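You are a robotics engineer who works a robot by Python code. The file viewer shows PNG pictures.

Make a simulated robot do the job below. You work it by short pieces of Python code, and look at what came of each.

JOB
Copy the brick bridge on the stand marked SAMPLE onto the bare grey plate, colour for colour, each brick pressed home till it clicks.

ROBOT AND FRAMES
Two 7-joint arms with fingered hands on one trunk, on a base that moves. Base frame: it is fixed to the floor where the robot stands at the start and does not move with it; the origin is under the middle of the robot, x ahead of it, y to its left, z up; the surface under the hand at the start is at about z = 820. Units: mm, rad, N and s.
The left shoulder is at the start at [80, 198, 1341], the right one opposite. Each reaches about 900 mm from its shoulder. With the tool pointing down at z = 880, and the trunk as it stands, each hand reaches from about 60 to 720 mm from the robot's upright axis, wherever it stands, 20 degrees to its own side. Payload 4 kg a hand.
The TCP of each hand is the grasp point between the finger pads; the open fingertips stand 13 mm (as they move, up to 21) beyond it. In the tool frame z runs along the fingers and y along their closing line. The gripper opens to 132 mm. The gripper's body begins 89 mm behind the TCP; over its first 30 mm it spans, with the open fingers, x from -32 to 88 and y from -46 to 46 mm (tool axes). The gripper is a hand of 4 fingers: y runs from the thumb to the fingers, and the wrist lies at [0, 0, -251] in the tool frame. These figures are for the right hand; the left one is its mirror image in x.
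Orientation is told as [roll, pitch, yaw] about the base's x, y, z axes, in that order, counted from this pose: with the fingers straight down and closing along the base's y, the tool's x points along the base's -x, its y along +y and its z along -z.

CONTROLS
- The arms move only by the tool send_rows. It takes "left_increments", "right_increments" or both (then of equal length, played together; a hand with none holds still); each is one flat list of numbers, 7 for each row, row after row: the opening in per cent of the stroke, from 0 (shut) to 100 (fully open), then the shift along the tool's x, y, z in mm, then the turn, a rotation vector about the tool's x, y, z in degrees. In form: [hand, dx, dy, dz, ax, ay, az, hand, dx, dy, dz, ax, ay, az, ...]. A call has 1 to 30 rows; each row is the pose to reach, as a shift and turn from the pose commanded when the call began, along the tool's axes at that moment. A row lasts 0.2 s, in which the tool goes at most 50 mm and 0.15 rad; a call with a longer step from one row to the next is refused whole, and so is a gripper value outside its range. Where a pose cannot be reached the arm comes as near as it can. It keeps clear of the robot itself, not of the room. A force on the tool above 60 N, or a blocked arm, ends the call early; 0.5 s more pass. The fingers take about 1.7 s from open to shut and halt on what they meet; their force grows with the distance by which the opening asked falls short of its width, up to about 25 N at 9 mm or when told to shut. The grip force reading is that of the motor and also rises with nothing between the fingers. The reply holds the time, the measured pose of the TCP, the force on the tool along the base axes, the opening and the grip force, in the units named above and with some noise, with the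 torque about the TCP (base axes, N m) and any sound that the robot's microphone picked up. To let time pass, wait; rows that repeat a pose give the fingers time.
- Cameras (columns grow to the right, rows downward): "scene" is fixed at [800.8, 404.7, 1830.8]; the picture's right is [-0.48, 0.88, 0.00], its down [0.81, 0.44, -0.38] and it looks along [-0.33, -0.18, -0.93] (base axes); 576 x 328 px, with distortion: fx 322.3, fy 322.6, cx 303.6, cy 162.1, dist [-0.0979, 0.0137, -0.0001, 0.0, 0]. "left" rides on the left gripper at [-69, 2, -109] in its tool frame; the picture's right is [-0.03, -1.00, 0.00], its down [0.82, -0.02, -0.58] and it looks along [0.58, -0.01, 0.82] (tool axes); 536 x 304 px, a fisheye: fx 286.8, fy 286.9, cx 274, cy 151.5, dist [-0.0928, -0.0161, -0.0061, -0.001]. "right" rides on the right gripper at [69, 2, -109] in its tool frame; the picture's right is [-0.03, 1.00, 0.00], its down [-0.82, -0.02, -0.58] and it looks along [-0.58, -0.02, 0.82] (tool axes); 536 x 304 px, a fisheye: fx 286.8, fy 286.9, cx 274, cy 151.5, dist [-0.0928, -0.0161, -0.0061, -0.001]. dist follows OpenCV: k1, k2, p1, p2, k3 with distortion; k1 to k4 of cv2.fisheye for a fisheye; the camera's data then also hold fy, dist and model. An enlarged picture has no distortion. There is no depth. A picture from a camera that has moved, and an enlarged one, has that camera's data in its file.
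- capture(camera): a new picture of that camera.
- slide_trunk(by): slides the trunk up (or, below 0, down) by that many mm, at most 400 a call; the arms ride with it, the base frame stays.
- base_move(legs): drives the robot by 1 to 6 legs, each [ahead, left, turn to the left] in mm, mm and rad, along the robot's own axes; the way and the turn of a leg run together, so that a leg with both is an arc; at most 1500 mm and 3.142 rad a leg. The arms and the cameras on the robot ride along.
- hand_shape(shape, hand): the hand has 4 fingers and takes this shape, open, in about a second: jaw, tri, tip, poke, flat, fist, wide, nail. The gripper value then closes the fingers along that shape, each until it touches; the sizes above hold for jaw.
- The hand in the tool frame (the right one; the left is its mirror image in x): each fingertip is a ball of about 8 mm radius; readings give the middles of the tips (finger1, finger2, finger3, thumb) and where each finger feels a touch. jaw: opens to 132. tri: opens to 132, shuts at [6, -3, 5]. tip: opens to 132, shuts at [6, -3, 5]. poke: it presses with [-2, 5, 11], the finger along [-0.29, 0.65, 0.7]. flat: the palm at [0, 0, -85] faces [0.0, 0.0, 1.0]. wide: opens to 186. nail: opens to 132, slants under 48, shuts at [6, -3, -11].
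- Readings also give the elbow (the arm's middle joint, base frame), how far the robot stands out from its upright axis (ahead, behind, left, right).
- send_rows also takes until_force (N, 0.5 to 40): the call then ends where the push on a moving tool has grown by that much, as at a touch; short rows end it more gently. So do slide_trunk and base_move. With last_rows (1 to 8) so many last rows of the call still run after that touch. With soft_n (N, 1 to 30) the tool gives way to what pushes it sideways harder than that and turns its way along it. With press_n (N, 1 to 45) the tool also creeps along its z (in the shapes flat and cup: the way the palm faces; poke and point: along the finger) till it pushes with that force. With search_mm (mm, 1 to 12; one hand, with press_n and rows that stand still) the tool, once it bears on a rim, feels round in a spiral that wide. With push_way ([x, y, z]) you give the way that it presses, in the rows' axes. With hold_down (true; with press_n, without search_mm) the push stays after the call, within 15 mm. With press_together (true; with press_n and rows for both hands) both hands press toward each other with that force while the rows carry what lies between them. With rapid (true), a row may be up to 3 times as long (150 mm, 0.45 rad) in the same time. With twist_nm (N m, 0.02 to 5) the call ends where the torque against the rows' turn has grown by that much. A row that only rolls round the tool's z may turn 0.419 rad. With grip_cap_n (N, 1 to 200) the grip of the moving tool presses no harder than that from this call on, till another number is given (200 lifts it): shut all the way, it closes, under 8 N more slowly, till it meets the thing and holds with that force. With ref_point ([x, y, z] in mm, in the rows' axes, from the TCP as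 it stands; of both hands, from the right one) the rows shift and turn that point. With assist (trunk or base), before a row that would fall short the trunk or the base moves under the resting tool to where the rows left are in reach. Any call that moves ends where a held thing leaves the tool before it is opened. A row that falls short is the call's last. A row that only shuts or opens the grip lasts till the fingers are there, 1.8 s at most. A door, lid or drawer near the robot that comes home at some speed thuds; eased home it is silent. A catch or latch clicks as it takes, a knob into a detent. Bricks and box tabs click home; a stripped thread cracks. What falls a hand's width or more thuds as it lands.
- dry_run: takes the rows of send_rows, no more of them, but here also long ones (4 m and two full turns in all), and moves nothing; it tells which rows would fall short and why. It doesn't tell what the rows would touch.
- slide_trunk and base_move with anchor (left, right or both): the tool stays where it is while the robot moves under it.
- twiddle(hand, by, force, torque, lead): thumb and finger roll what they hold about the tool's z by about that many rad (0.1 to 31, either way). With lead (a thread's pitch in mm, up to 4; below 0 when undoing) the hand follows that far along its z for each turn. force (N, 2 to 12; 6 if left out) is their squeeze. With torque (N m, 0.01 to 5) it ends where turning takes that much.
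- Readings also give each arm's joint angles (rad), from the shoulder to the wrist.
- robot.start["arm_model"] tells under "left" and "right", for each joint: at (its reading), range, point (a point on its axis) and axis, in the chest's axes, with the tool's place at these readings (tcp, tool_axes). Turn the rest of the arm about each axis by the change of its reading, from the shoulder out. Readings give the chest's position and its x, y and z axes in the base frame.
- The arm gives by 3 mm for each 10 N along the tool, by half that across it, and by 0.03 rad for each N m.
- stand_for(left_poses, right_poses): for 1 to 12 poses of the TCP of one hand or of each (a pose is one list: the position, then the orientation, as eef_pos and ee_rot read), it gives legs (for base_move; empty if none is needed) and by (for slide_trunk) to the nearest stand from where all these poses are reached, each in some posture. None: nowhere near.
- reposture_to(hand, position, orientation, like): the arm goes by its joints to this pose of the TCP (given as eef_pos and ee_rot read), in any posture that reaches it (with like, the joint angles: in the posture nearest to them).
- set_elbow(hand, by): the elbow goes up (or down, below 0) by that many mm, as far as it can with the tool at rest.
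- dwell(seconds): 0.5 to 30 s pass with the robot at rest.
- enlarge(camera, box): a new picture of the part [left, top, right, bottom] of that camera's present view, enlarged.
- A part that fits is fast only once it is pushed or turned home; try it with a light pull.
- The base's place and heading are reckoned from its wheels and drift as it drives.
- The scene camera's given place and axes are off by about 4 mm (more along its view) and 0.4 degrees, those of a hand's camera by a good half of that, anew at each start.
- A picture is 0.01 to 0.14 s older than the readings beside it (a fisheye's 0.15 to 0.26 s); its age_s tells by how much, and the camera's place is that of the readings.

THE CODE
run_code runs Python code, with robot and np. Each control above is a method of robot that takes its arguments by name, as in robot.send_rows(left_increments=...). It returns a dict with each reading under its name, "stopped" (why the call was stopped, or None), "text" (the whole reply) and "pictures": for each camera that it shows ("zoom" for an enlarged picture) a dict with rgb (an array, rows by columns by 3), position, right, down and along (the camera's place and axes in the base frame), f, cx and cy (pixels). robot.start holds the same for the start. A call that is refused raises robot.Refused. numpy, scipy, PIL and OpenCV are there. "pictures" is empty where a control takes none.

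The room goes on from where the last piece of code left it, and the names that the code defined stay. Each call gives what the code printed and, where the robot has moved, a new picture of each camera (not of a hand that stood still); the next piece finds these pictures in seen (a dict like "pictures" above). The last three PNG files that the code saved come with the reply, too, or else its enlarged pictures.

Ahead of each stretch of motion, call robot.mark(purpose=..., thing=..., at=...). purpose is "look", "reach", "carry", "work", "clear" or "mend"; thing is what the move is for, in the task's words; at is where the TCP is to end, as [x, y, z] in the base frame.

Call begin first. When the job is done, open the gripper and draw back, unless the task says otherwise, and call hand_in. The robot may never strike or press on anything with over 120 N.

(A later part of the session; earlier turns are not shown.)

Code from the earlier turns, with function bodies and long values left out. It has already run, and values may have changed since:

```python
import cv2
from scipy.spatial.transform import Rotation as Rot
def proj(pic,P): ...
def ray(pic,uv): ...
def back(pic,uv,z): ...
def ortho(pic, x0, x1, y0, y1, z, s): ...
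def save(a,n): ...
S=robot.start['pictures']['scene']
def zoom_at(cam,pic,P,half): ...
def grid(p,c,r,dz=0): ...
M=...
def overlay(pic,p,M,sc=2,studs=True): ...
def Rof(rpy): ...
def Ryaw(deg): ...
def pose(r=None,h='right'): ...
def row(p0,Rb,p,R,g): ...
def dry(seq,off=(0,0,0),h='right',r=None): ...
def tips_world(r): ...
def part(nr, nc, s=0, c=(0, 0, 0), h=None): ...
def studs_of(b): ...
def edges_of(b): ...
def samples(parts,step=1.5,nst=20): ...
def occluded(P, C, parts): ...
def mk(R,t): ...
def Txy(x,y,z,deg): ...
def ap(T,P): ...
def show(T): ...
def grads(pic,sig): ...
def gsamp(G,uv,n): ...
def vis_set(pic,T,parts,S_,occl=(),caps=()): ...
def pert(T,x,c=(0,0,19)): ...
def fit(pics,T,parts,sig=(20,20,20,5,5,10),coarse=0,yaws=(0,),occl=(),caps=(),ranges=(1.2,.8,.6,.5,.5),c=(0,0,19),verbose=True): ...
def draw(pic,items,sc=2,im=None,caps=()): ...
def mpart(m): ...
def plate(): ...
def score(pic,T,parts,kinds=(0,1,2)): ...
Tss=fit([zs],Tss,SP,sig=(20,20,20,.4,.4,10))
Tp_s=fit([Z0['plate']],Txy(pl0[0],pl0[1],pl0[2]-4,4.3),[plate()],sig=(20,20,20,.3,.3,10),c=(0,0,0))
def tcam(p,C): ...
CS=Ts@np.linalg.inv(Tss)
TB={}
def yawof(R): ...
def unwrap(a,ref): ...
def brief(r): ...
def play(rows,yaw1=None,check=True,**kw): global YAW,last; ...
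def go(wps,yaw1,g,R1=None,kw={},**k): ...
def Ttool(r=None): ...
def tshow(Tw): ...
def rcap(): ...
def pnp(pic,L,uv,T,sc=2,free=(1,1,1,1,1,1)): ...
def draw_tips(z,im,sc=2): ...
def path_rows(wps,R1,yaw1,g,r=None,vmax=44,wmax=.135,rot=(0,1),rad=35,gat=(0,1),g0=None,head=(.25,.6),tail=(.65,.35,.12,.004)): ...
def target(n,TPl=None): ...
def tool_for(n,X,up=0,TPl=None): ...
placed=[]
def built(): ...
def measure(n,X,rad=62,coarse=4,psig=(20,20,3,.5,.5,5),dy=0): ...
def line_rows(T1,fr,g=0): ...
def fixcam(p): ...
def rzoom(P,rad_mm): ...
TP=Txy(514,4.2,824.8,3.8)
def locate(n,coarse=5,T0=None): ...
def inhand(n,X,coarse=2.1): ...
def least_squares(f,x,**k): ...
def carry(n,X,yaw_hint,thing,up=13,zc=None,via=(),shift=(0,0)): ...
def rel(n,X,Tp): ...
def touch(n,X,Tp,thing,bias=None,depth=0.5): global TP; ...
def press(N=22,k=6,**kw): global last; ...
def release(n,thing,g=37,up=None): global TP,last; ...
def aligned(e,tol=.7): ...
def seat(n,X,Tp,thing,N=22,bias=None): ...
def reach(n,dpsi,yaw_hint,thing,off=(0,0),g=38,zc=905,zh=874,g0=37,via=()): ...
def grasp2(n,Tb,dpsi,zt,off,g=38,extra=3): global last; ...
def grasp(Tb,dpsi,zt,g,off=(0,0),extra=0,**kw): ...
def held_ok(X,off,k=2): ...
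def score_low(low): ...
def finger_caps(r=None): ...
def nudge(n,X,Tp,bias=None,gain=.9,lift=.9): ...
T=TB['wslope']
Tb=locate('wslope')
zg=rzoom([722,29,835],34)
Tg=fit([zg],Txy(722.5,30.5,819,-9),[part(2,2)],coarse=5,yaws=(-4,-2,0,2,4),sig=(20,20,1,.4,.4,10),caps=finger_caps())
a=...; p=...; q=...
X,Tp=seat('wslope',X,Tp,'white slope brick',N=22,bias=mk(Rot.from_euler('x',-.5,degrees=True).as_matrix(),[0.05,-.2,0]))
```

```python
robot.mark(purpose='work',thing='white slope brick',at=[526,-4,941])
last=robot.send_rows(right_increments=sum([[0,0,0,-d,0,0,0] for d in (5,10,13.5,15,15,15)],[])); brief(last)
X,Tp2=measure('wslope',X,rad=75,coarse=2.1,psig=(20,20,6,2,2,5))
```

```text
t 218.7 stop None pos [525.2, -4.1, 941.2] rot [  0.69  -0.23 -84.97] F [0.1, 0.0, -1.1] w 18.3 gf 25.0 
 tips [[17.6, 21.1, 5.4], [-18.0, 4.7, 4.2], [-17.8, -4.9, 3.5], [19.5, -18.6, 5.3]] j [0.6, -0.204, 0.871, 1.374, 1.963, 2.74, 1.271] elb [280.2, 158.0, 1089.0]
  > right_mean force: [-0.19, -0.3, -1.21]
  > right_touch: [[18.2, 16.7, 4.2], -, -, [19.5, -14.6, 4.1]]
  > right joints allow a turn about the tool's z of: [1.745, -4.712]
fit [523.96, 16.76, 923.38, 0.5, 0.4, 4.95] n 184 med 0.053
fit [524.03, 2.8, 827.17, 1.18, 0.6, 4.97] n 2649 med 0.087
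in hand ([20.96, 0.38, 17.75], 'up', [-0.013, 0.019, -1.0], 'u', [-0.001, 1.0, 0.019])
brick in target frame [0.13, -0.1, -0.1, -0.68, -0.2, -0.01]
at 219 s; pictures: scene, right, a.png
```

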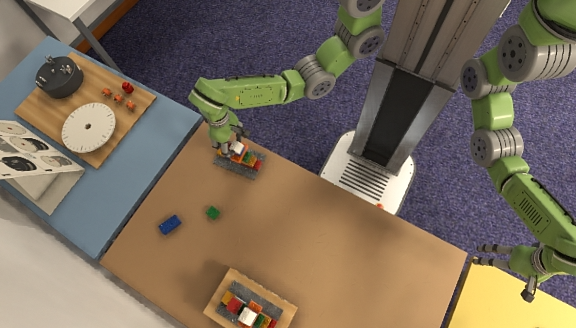

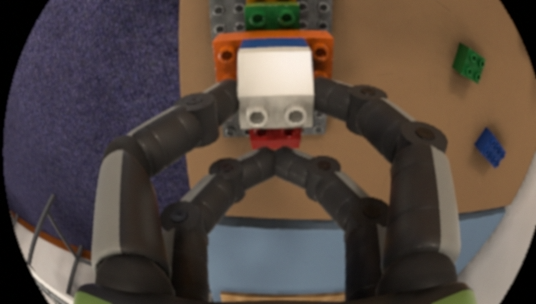

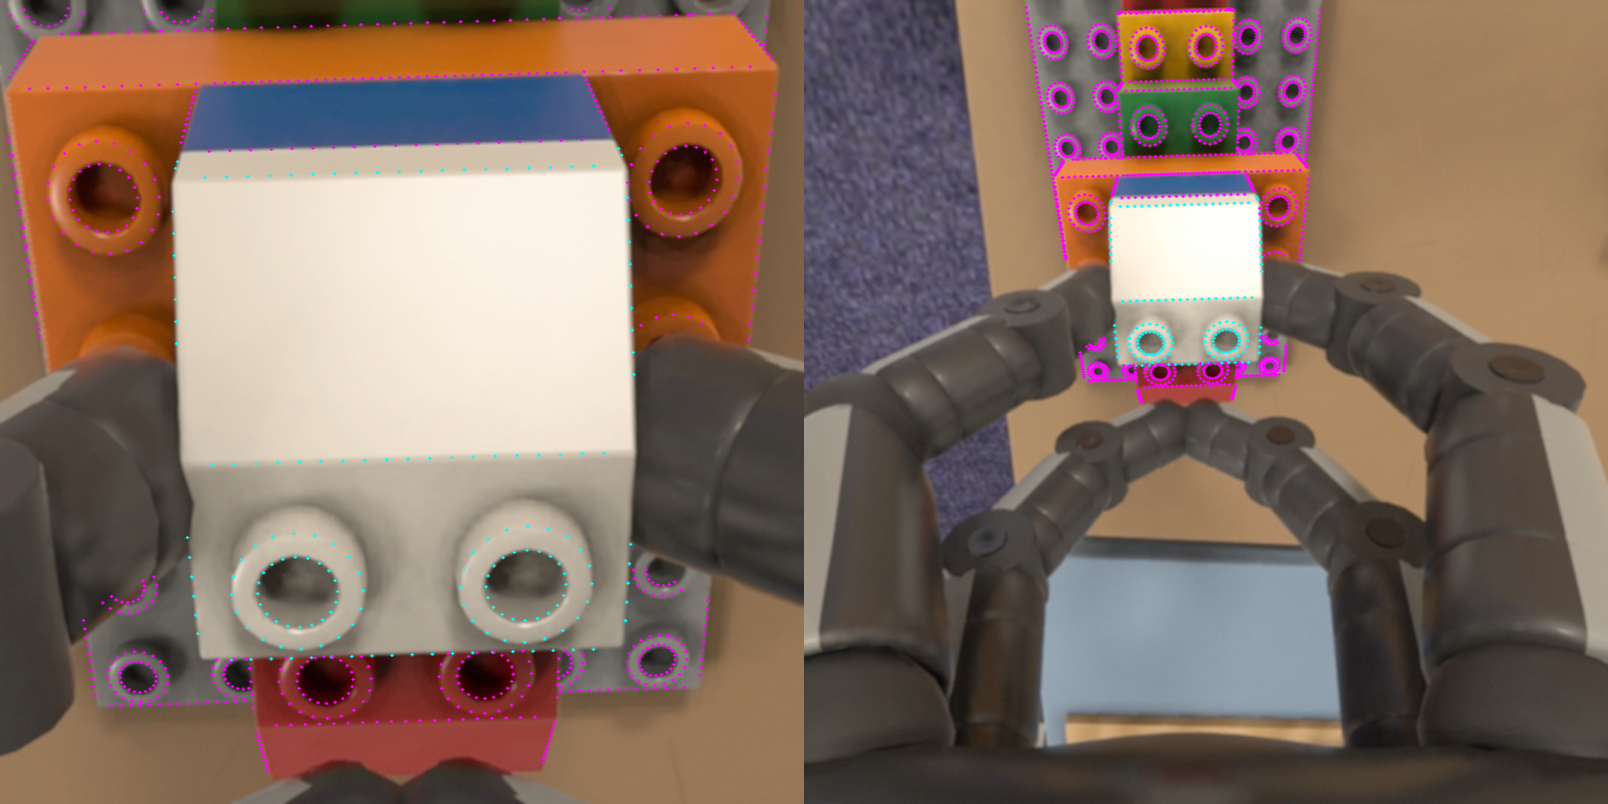

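```python
placed.append('wslope')
robot.mark(purpose='clear',thing='the finished bridge',at=[500,-20,1050])
last=robot.send_rows(right_increments=[0,0,0,2.2,0,0,0, 0,0,0,3.6,0,0,0, 38,0,0,3.6,0,0,0]); brief(last)
p=pose()[0]
go([p+[0,0,60],[500,-20,1050]],-85,100,g0=38,gat=(0,.8),vmax=30)
```

```text
t 220.6 stop None pos [526.2, -3.8, 938.5] rot [  0.69  -0.23 -84.97] F [-0.2, 0.9, -0.4] w 51.3 gf 0.0 
 tips [[17.7, 33.9, 5.1], [-17.6, 32.6, 5.0], [-17.2, -33.0, 5.3], [19.5, -34.0, 4.7]] j [0.6, -0.195, 0.852, 1.379, 1.974, 2.728, 1.283] elb [282.6, 160.6, 1086.7]
  > right joints allow a turn about the tool's z of: [1.745, -4.712]
rows 10
Traceback (most recent call last):
  File "code77", line 6, in <module>
    go([p+[0,0,60],[500,-20,1050]],-85,100,g0=38,gat=(0,.8),vmax=30)
    ~~^^^^^^^^^^^^^^^^^^^^^^^^^^^^^^^^^^^^^^^^^^^^^^^^^^^^^^^^^^^^^^
  File "code14", line 59, in go
    rows=path_rows(wps,Ryaw(yaw1) if R1 is None else R1,yaw1,g,**k); print('rows',len(rows)); return play(rows,yaw1,**kw)
                                                                                                     ~~~~^^^^^^^^^^^^^^^^
  File "code14", line 54, in play
    if not t.startswith('every'): raise RuntimeError(t)
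                                  ^^^^^^^^^^^^^^^^^^^^^
RuntimeError: right hand would fall short: row 7, 8, 9, 10 (row 7: joint 3, 6 at its end (1 is at the shoulder); short by 3.0 mm and 0.0 rad; the last pose is in reach with the trunk moved by 50.0 mm; with assist the robot looks for a place from which the rows are in reach)
right fingertips at the last pose, as now bent (base frame): [[531.0, 1.0, 1045.0], [533.0, -35.0, 1045.0], [467.0, -41.0, 1045.0], [463.0, -4.0, 1045.0]]
at 221 s; pictures: scene, right
```

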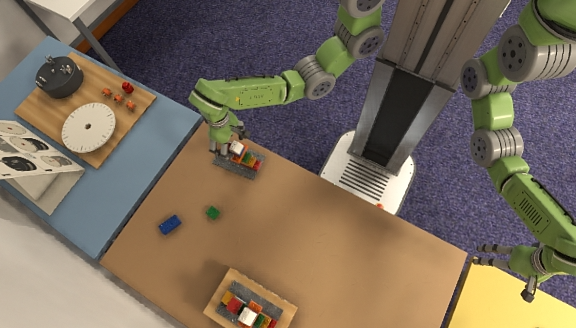

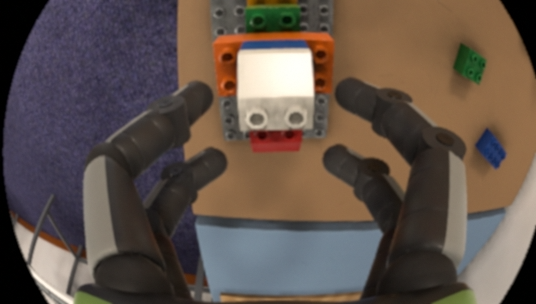

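```python
SP=[plate()]+[mpart(m) for m in M]
zc_=tcam(zoom_at('scene',S,[530,10,865],(48,27)),CS)
Tf=fit([zc_],Txy(524,0,825,5),SP,coarse=6,sig=(20,20,4,.5,.5,10),ranges=(2,1.5,1.2,.8,.6,.5,.5))
a=cv2.resize(zc_['rgb'],None,fx=1.5,fy=1.5,interpolation=cv2.INTER_CUBIC)
save(np.hstack([a,draw(zc_,[(Tf,SP)],sc=1.5)]),'f1.png')
zs3=zoom_at('scene',S,[900,290,880],(48,27)); Ts3=fit([zs3],Tss,SP,sig=(20,20,20,.4,.4,10)); print('sample at start',show(Tss),'plate at start',show(CS@Tp_s))
zh=rzoom(ap(TP,[0,10,50]),110); Th=fit([zh],TP,SP,coarse=4,sig=(20,20,4,.5,.5,10),caps=finger_caps())
save(np.hstack([cv2.resize(zh['rgb'],None,fx=1.5,fy=1.5,interpolation=cv2.INTER_CUBIC),draw(zh,[(Th,SP)],sc=1.5)]),'f2.png')
save(cv2.resize(zs3['rgb'],None,fx=1.5,fy=1.5,interpolation=cv2.INTER_CUBIC),'f3.png')
```

```text
fit [522.67, -2.62, 826.92, 0.07, 0.13, 4.88] n 2753 med 0.075
fit [914.79, 299.87, 895.15, 0.65, -0.17, -0.82] n 3029 med 0.075
sample at start [914.87, 299.79, 894.5, 0.65, -0.14, -0.83] plate at start [512.54, 1.71, 825.87, -0.07, 0.2, 3.7]
fit [525.84, 0.91, 825.52, 0.16, 0.27, 4.94] n 1792 med 0.094
at 221 s; pictures: f1.png, f2.png, f3.png
```

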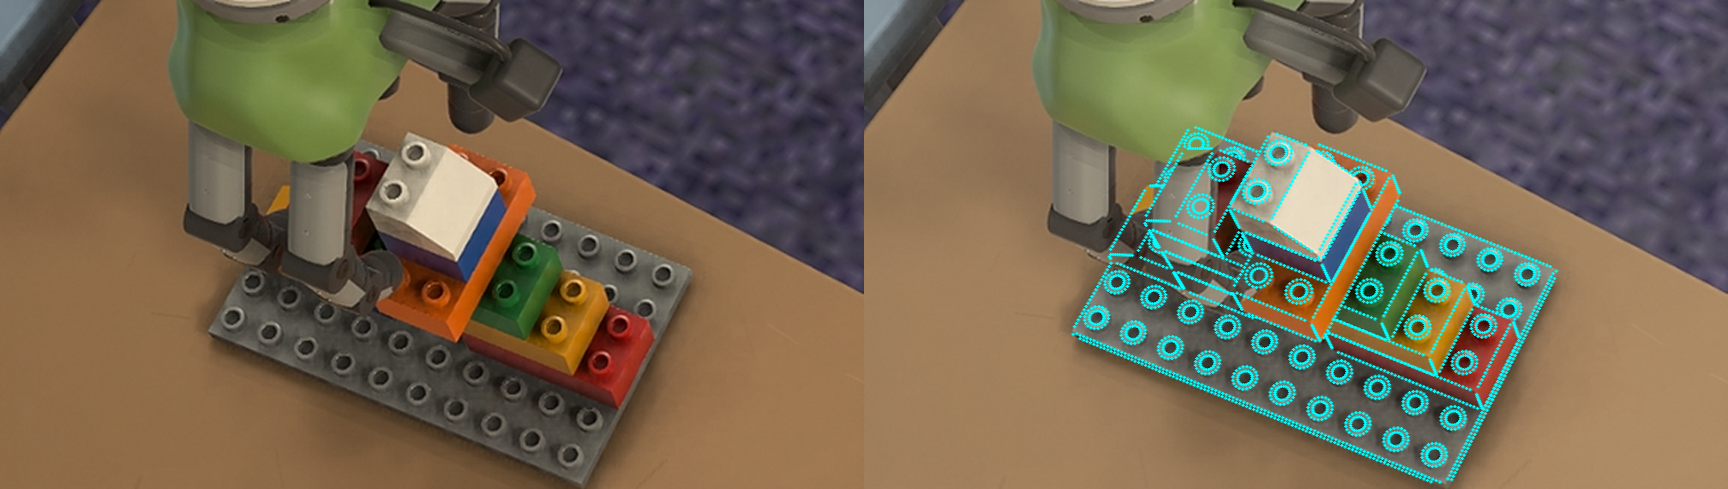

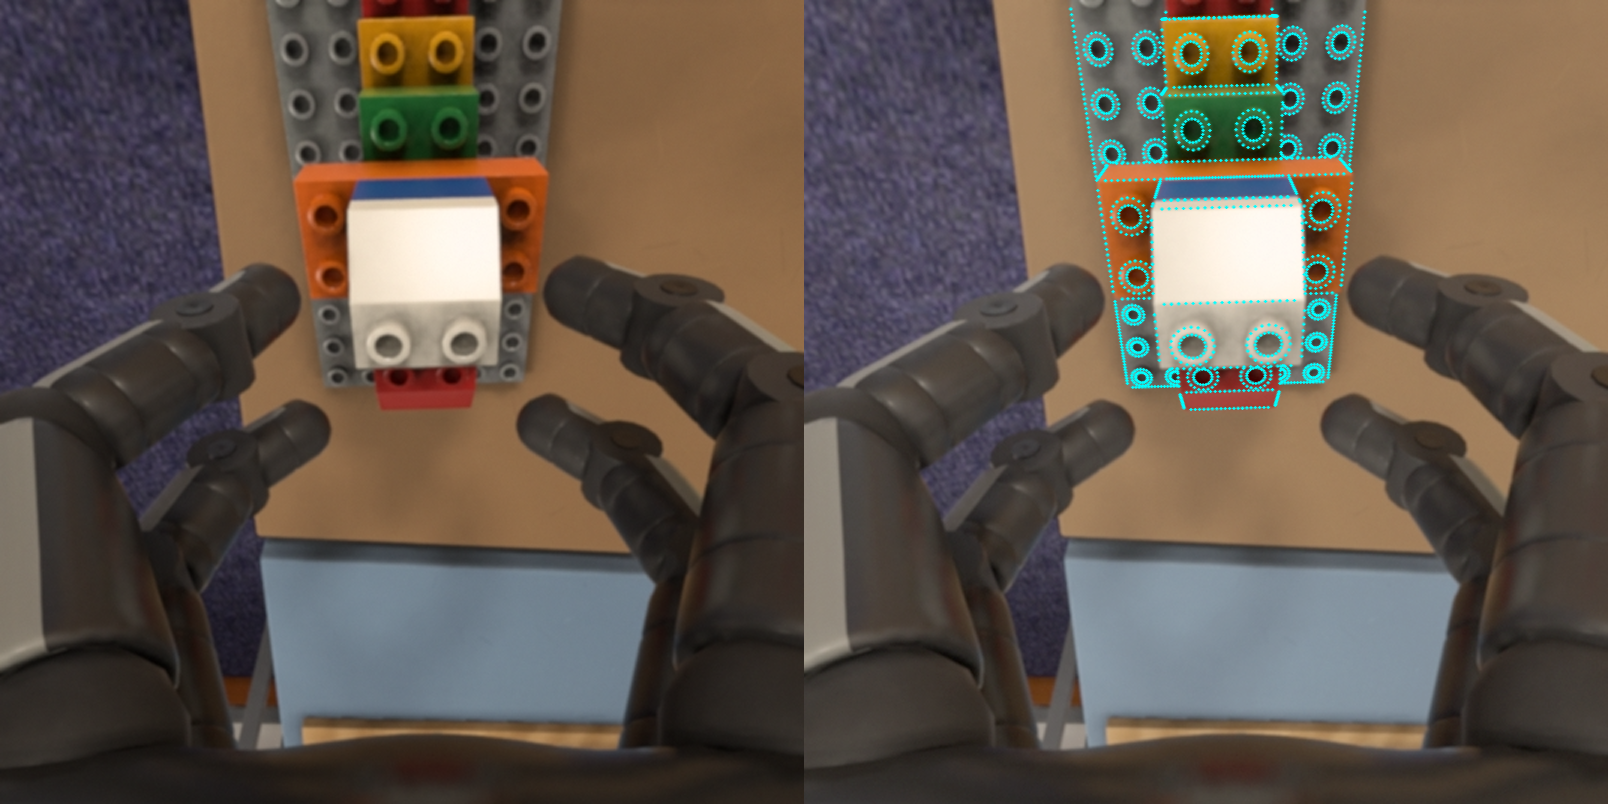

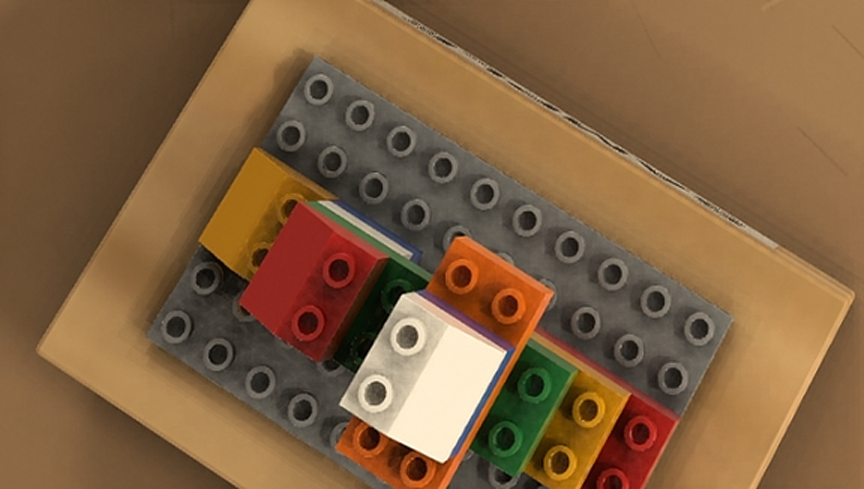

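```python
p=pose()[0]
robot.mark(purpose='clear',thing='the finished bridge',at=[545,-110,1020])
go([p+[0,0,62],[545,-110,1020]],-85,100,g0=38,gat=(0,.8),vmax=30)
zc_=tcam(zoom_at('scene',S,[530,10,865],(48,27)),CS)
Tf=fit([zc_],Tf,SP,coarse=2,sig=(20,20,4,.5,.5,10))
save(np.hstack([cv2.resize(zc_['rgb'],None,fx=1.5,fy=1.5,interpolation=cv2.INTER_CUBIC),draw(zc_,[(Tf,SP)],sc=1.5)]),'f1.png')
zz=robot.enlarge(camera='scene',box=[232,298,292,328])['pictures']['zoom']
im=cv2.resize((255*(zz['rgb']/255.)**.7).astype(np.uint8),None,fx=2,fy=2,interpolation=cv2.INTER_CUBIC)
for c in range(3,10):
    for r_ in (4,5):
        P=np.array([[(r_-2.5)*16,(c-4.5)*16,4.0]]); q=proj(zz,ap(Tss,P))[0]*2
        if not occluded(P,ap(np.linalg.inv(Tss),zz['position']),SP)[0]: cv2.putText(im,f'{c},{r_}',tuple(q.astype(int)),0,.6,(0,255,255),1)
        print((c,r_),q.round(),end='; ')
print(im.shape); save(im,'f2.png')
```

```text
rows 11
t 222.9 stop None pos [544.2, -108.9, 1018.7] rot [  0.29   0.   -84.86] F [-0.1, 0.8, -0.2] w 132.0 gf 0.1 
 tips [[17.5, 74.1, 4.4], [-17.4, 74.4, 5.7], [-17.5, -74.0, 4.7], [19.1, -73.6, 5.1]] j [0.764, 0.093, 1.077, 0.887, 1.885, 2.826, 1.03] elb [332.5, 85.7, 1162.0]
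  > right joints allow a turn about the tool's z of: [1.92, -4.363]
fit [522.67, -2.59, 826.98, 0.07, 0.15, 4.87] n 3025 med 0.075
(3, 4) [ 96. 360.]; (3, 5) [ 31. 471.]; (4, 4) [190. 422.]; (4, 5) [127. 534.]; (5, 4) [286. 484.]; (5, 5) [223. 597.]; (6, 4) [382. 547.]; (6, 5) [319. 661.]; (7, 4) [479. 611.]; (7, 5) [417. 725.]; (8, 4) [577. 675.]; (8, 5) [515. 790.]; (9, 4) [676. 739.]; (9, 5) [614. 855.]; (652, 1152, 3)
at 223 s; pictures: scene, right, f1.png, f2.png
```

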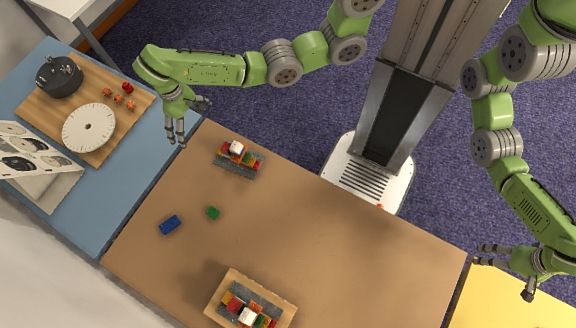

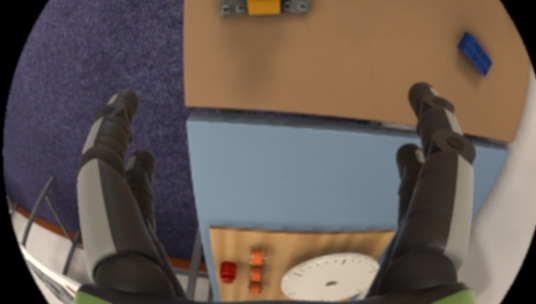

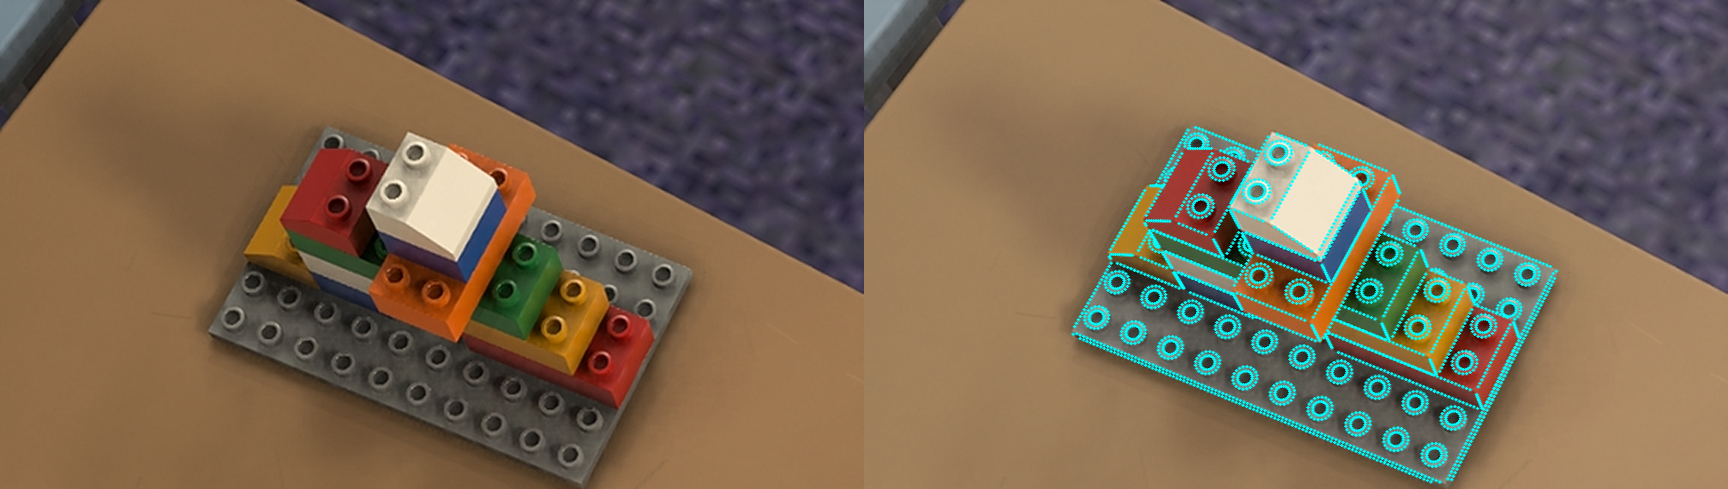

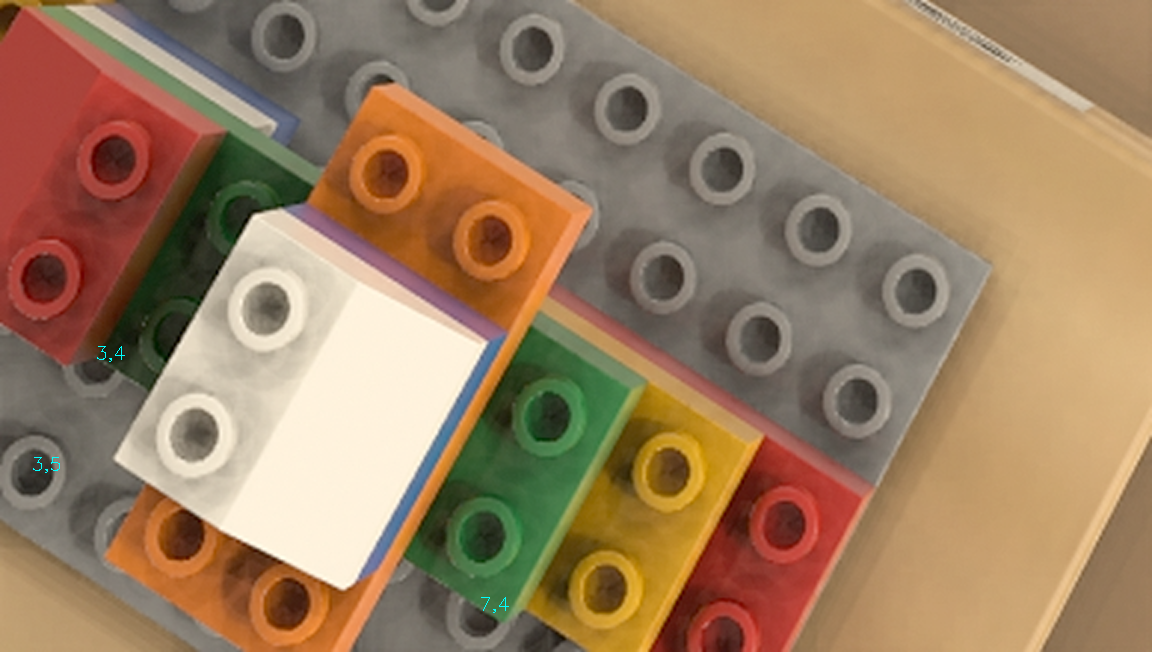

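Request:
hand_in()

```text
Handed in.
```

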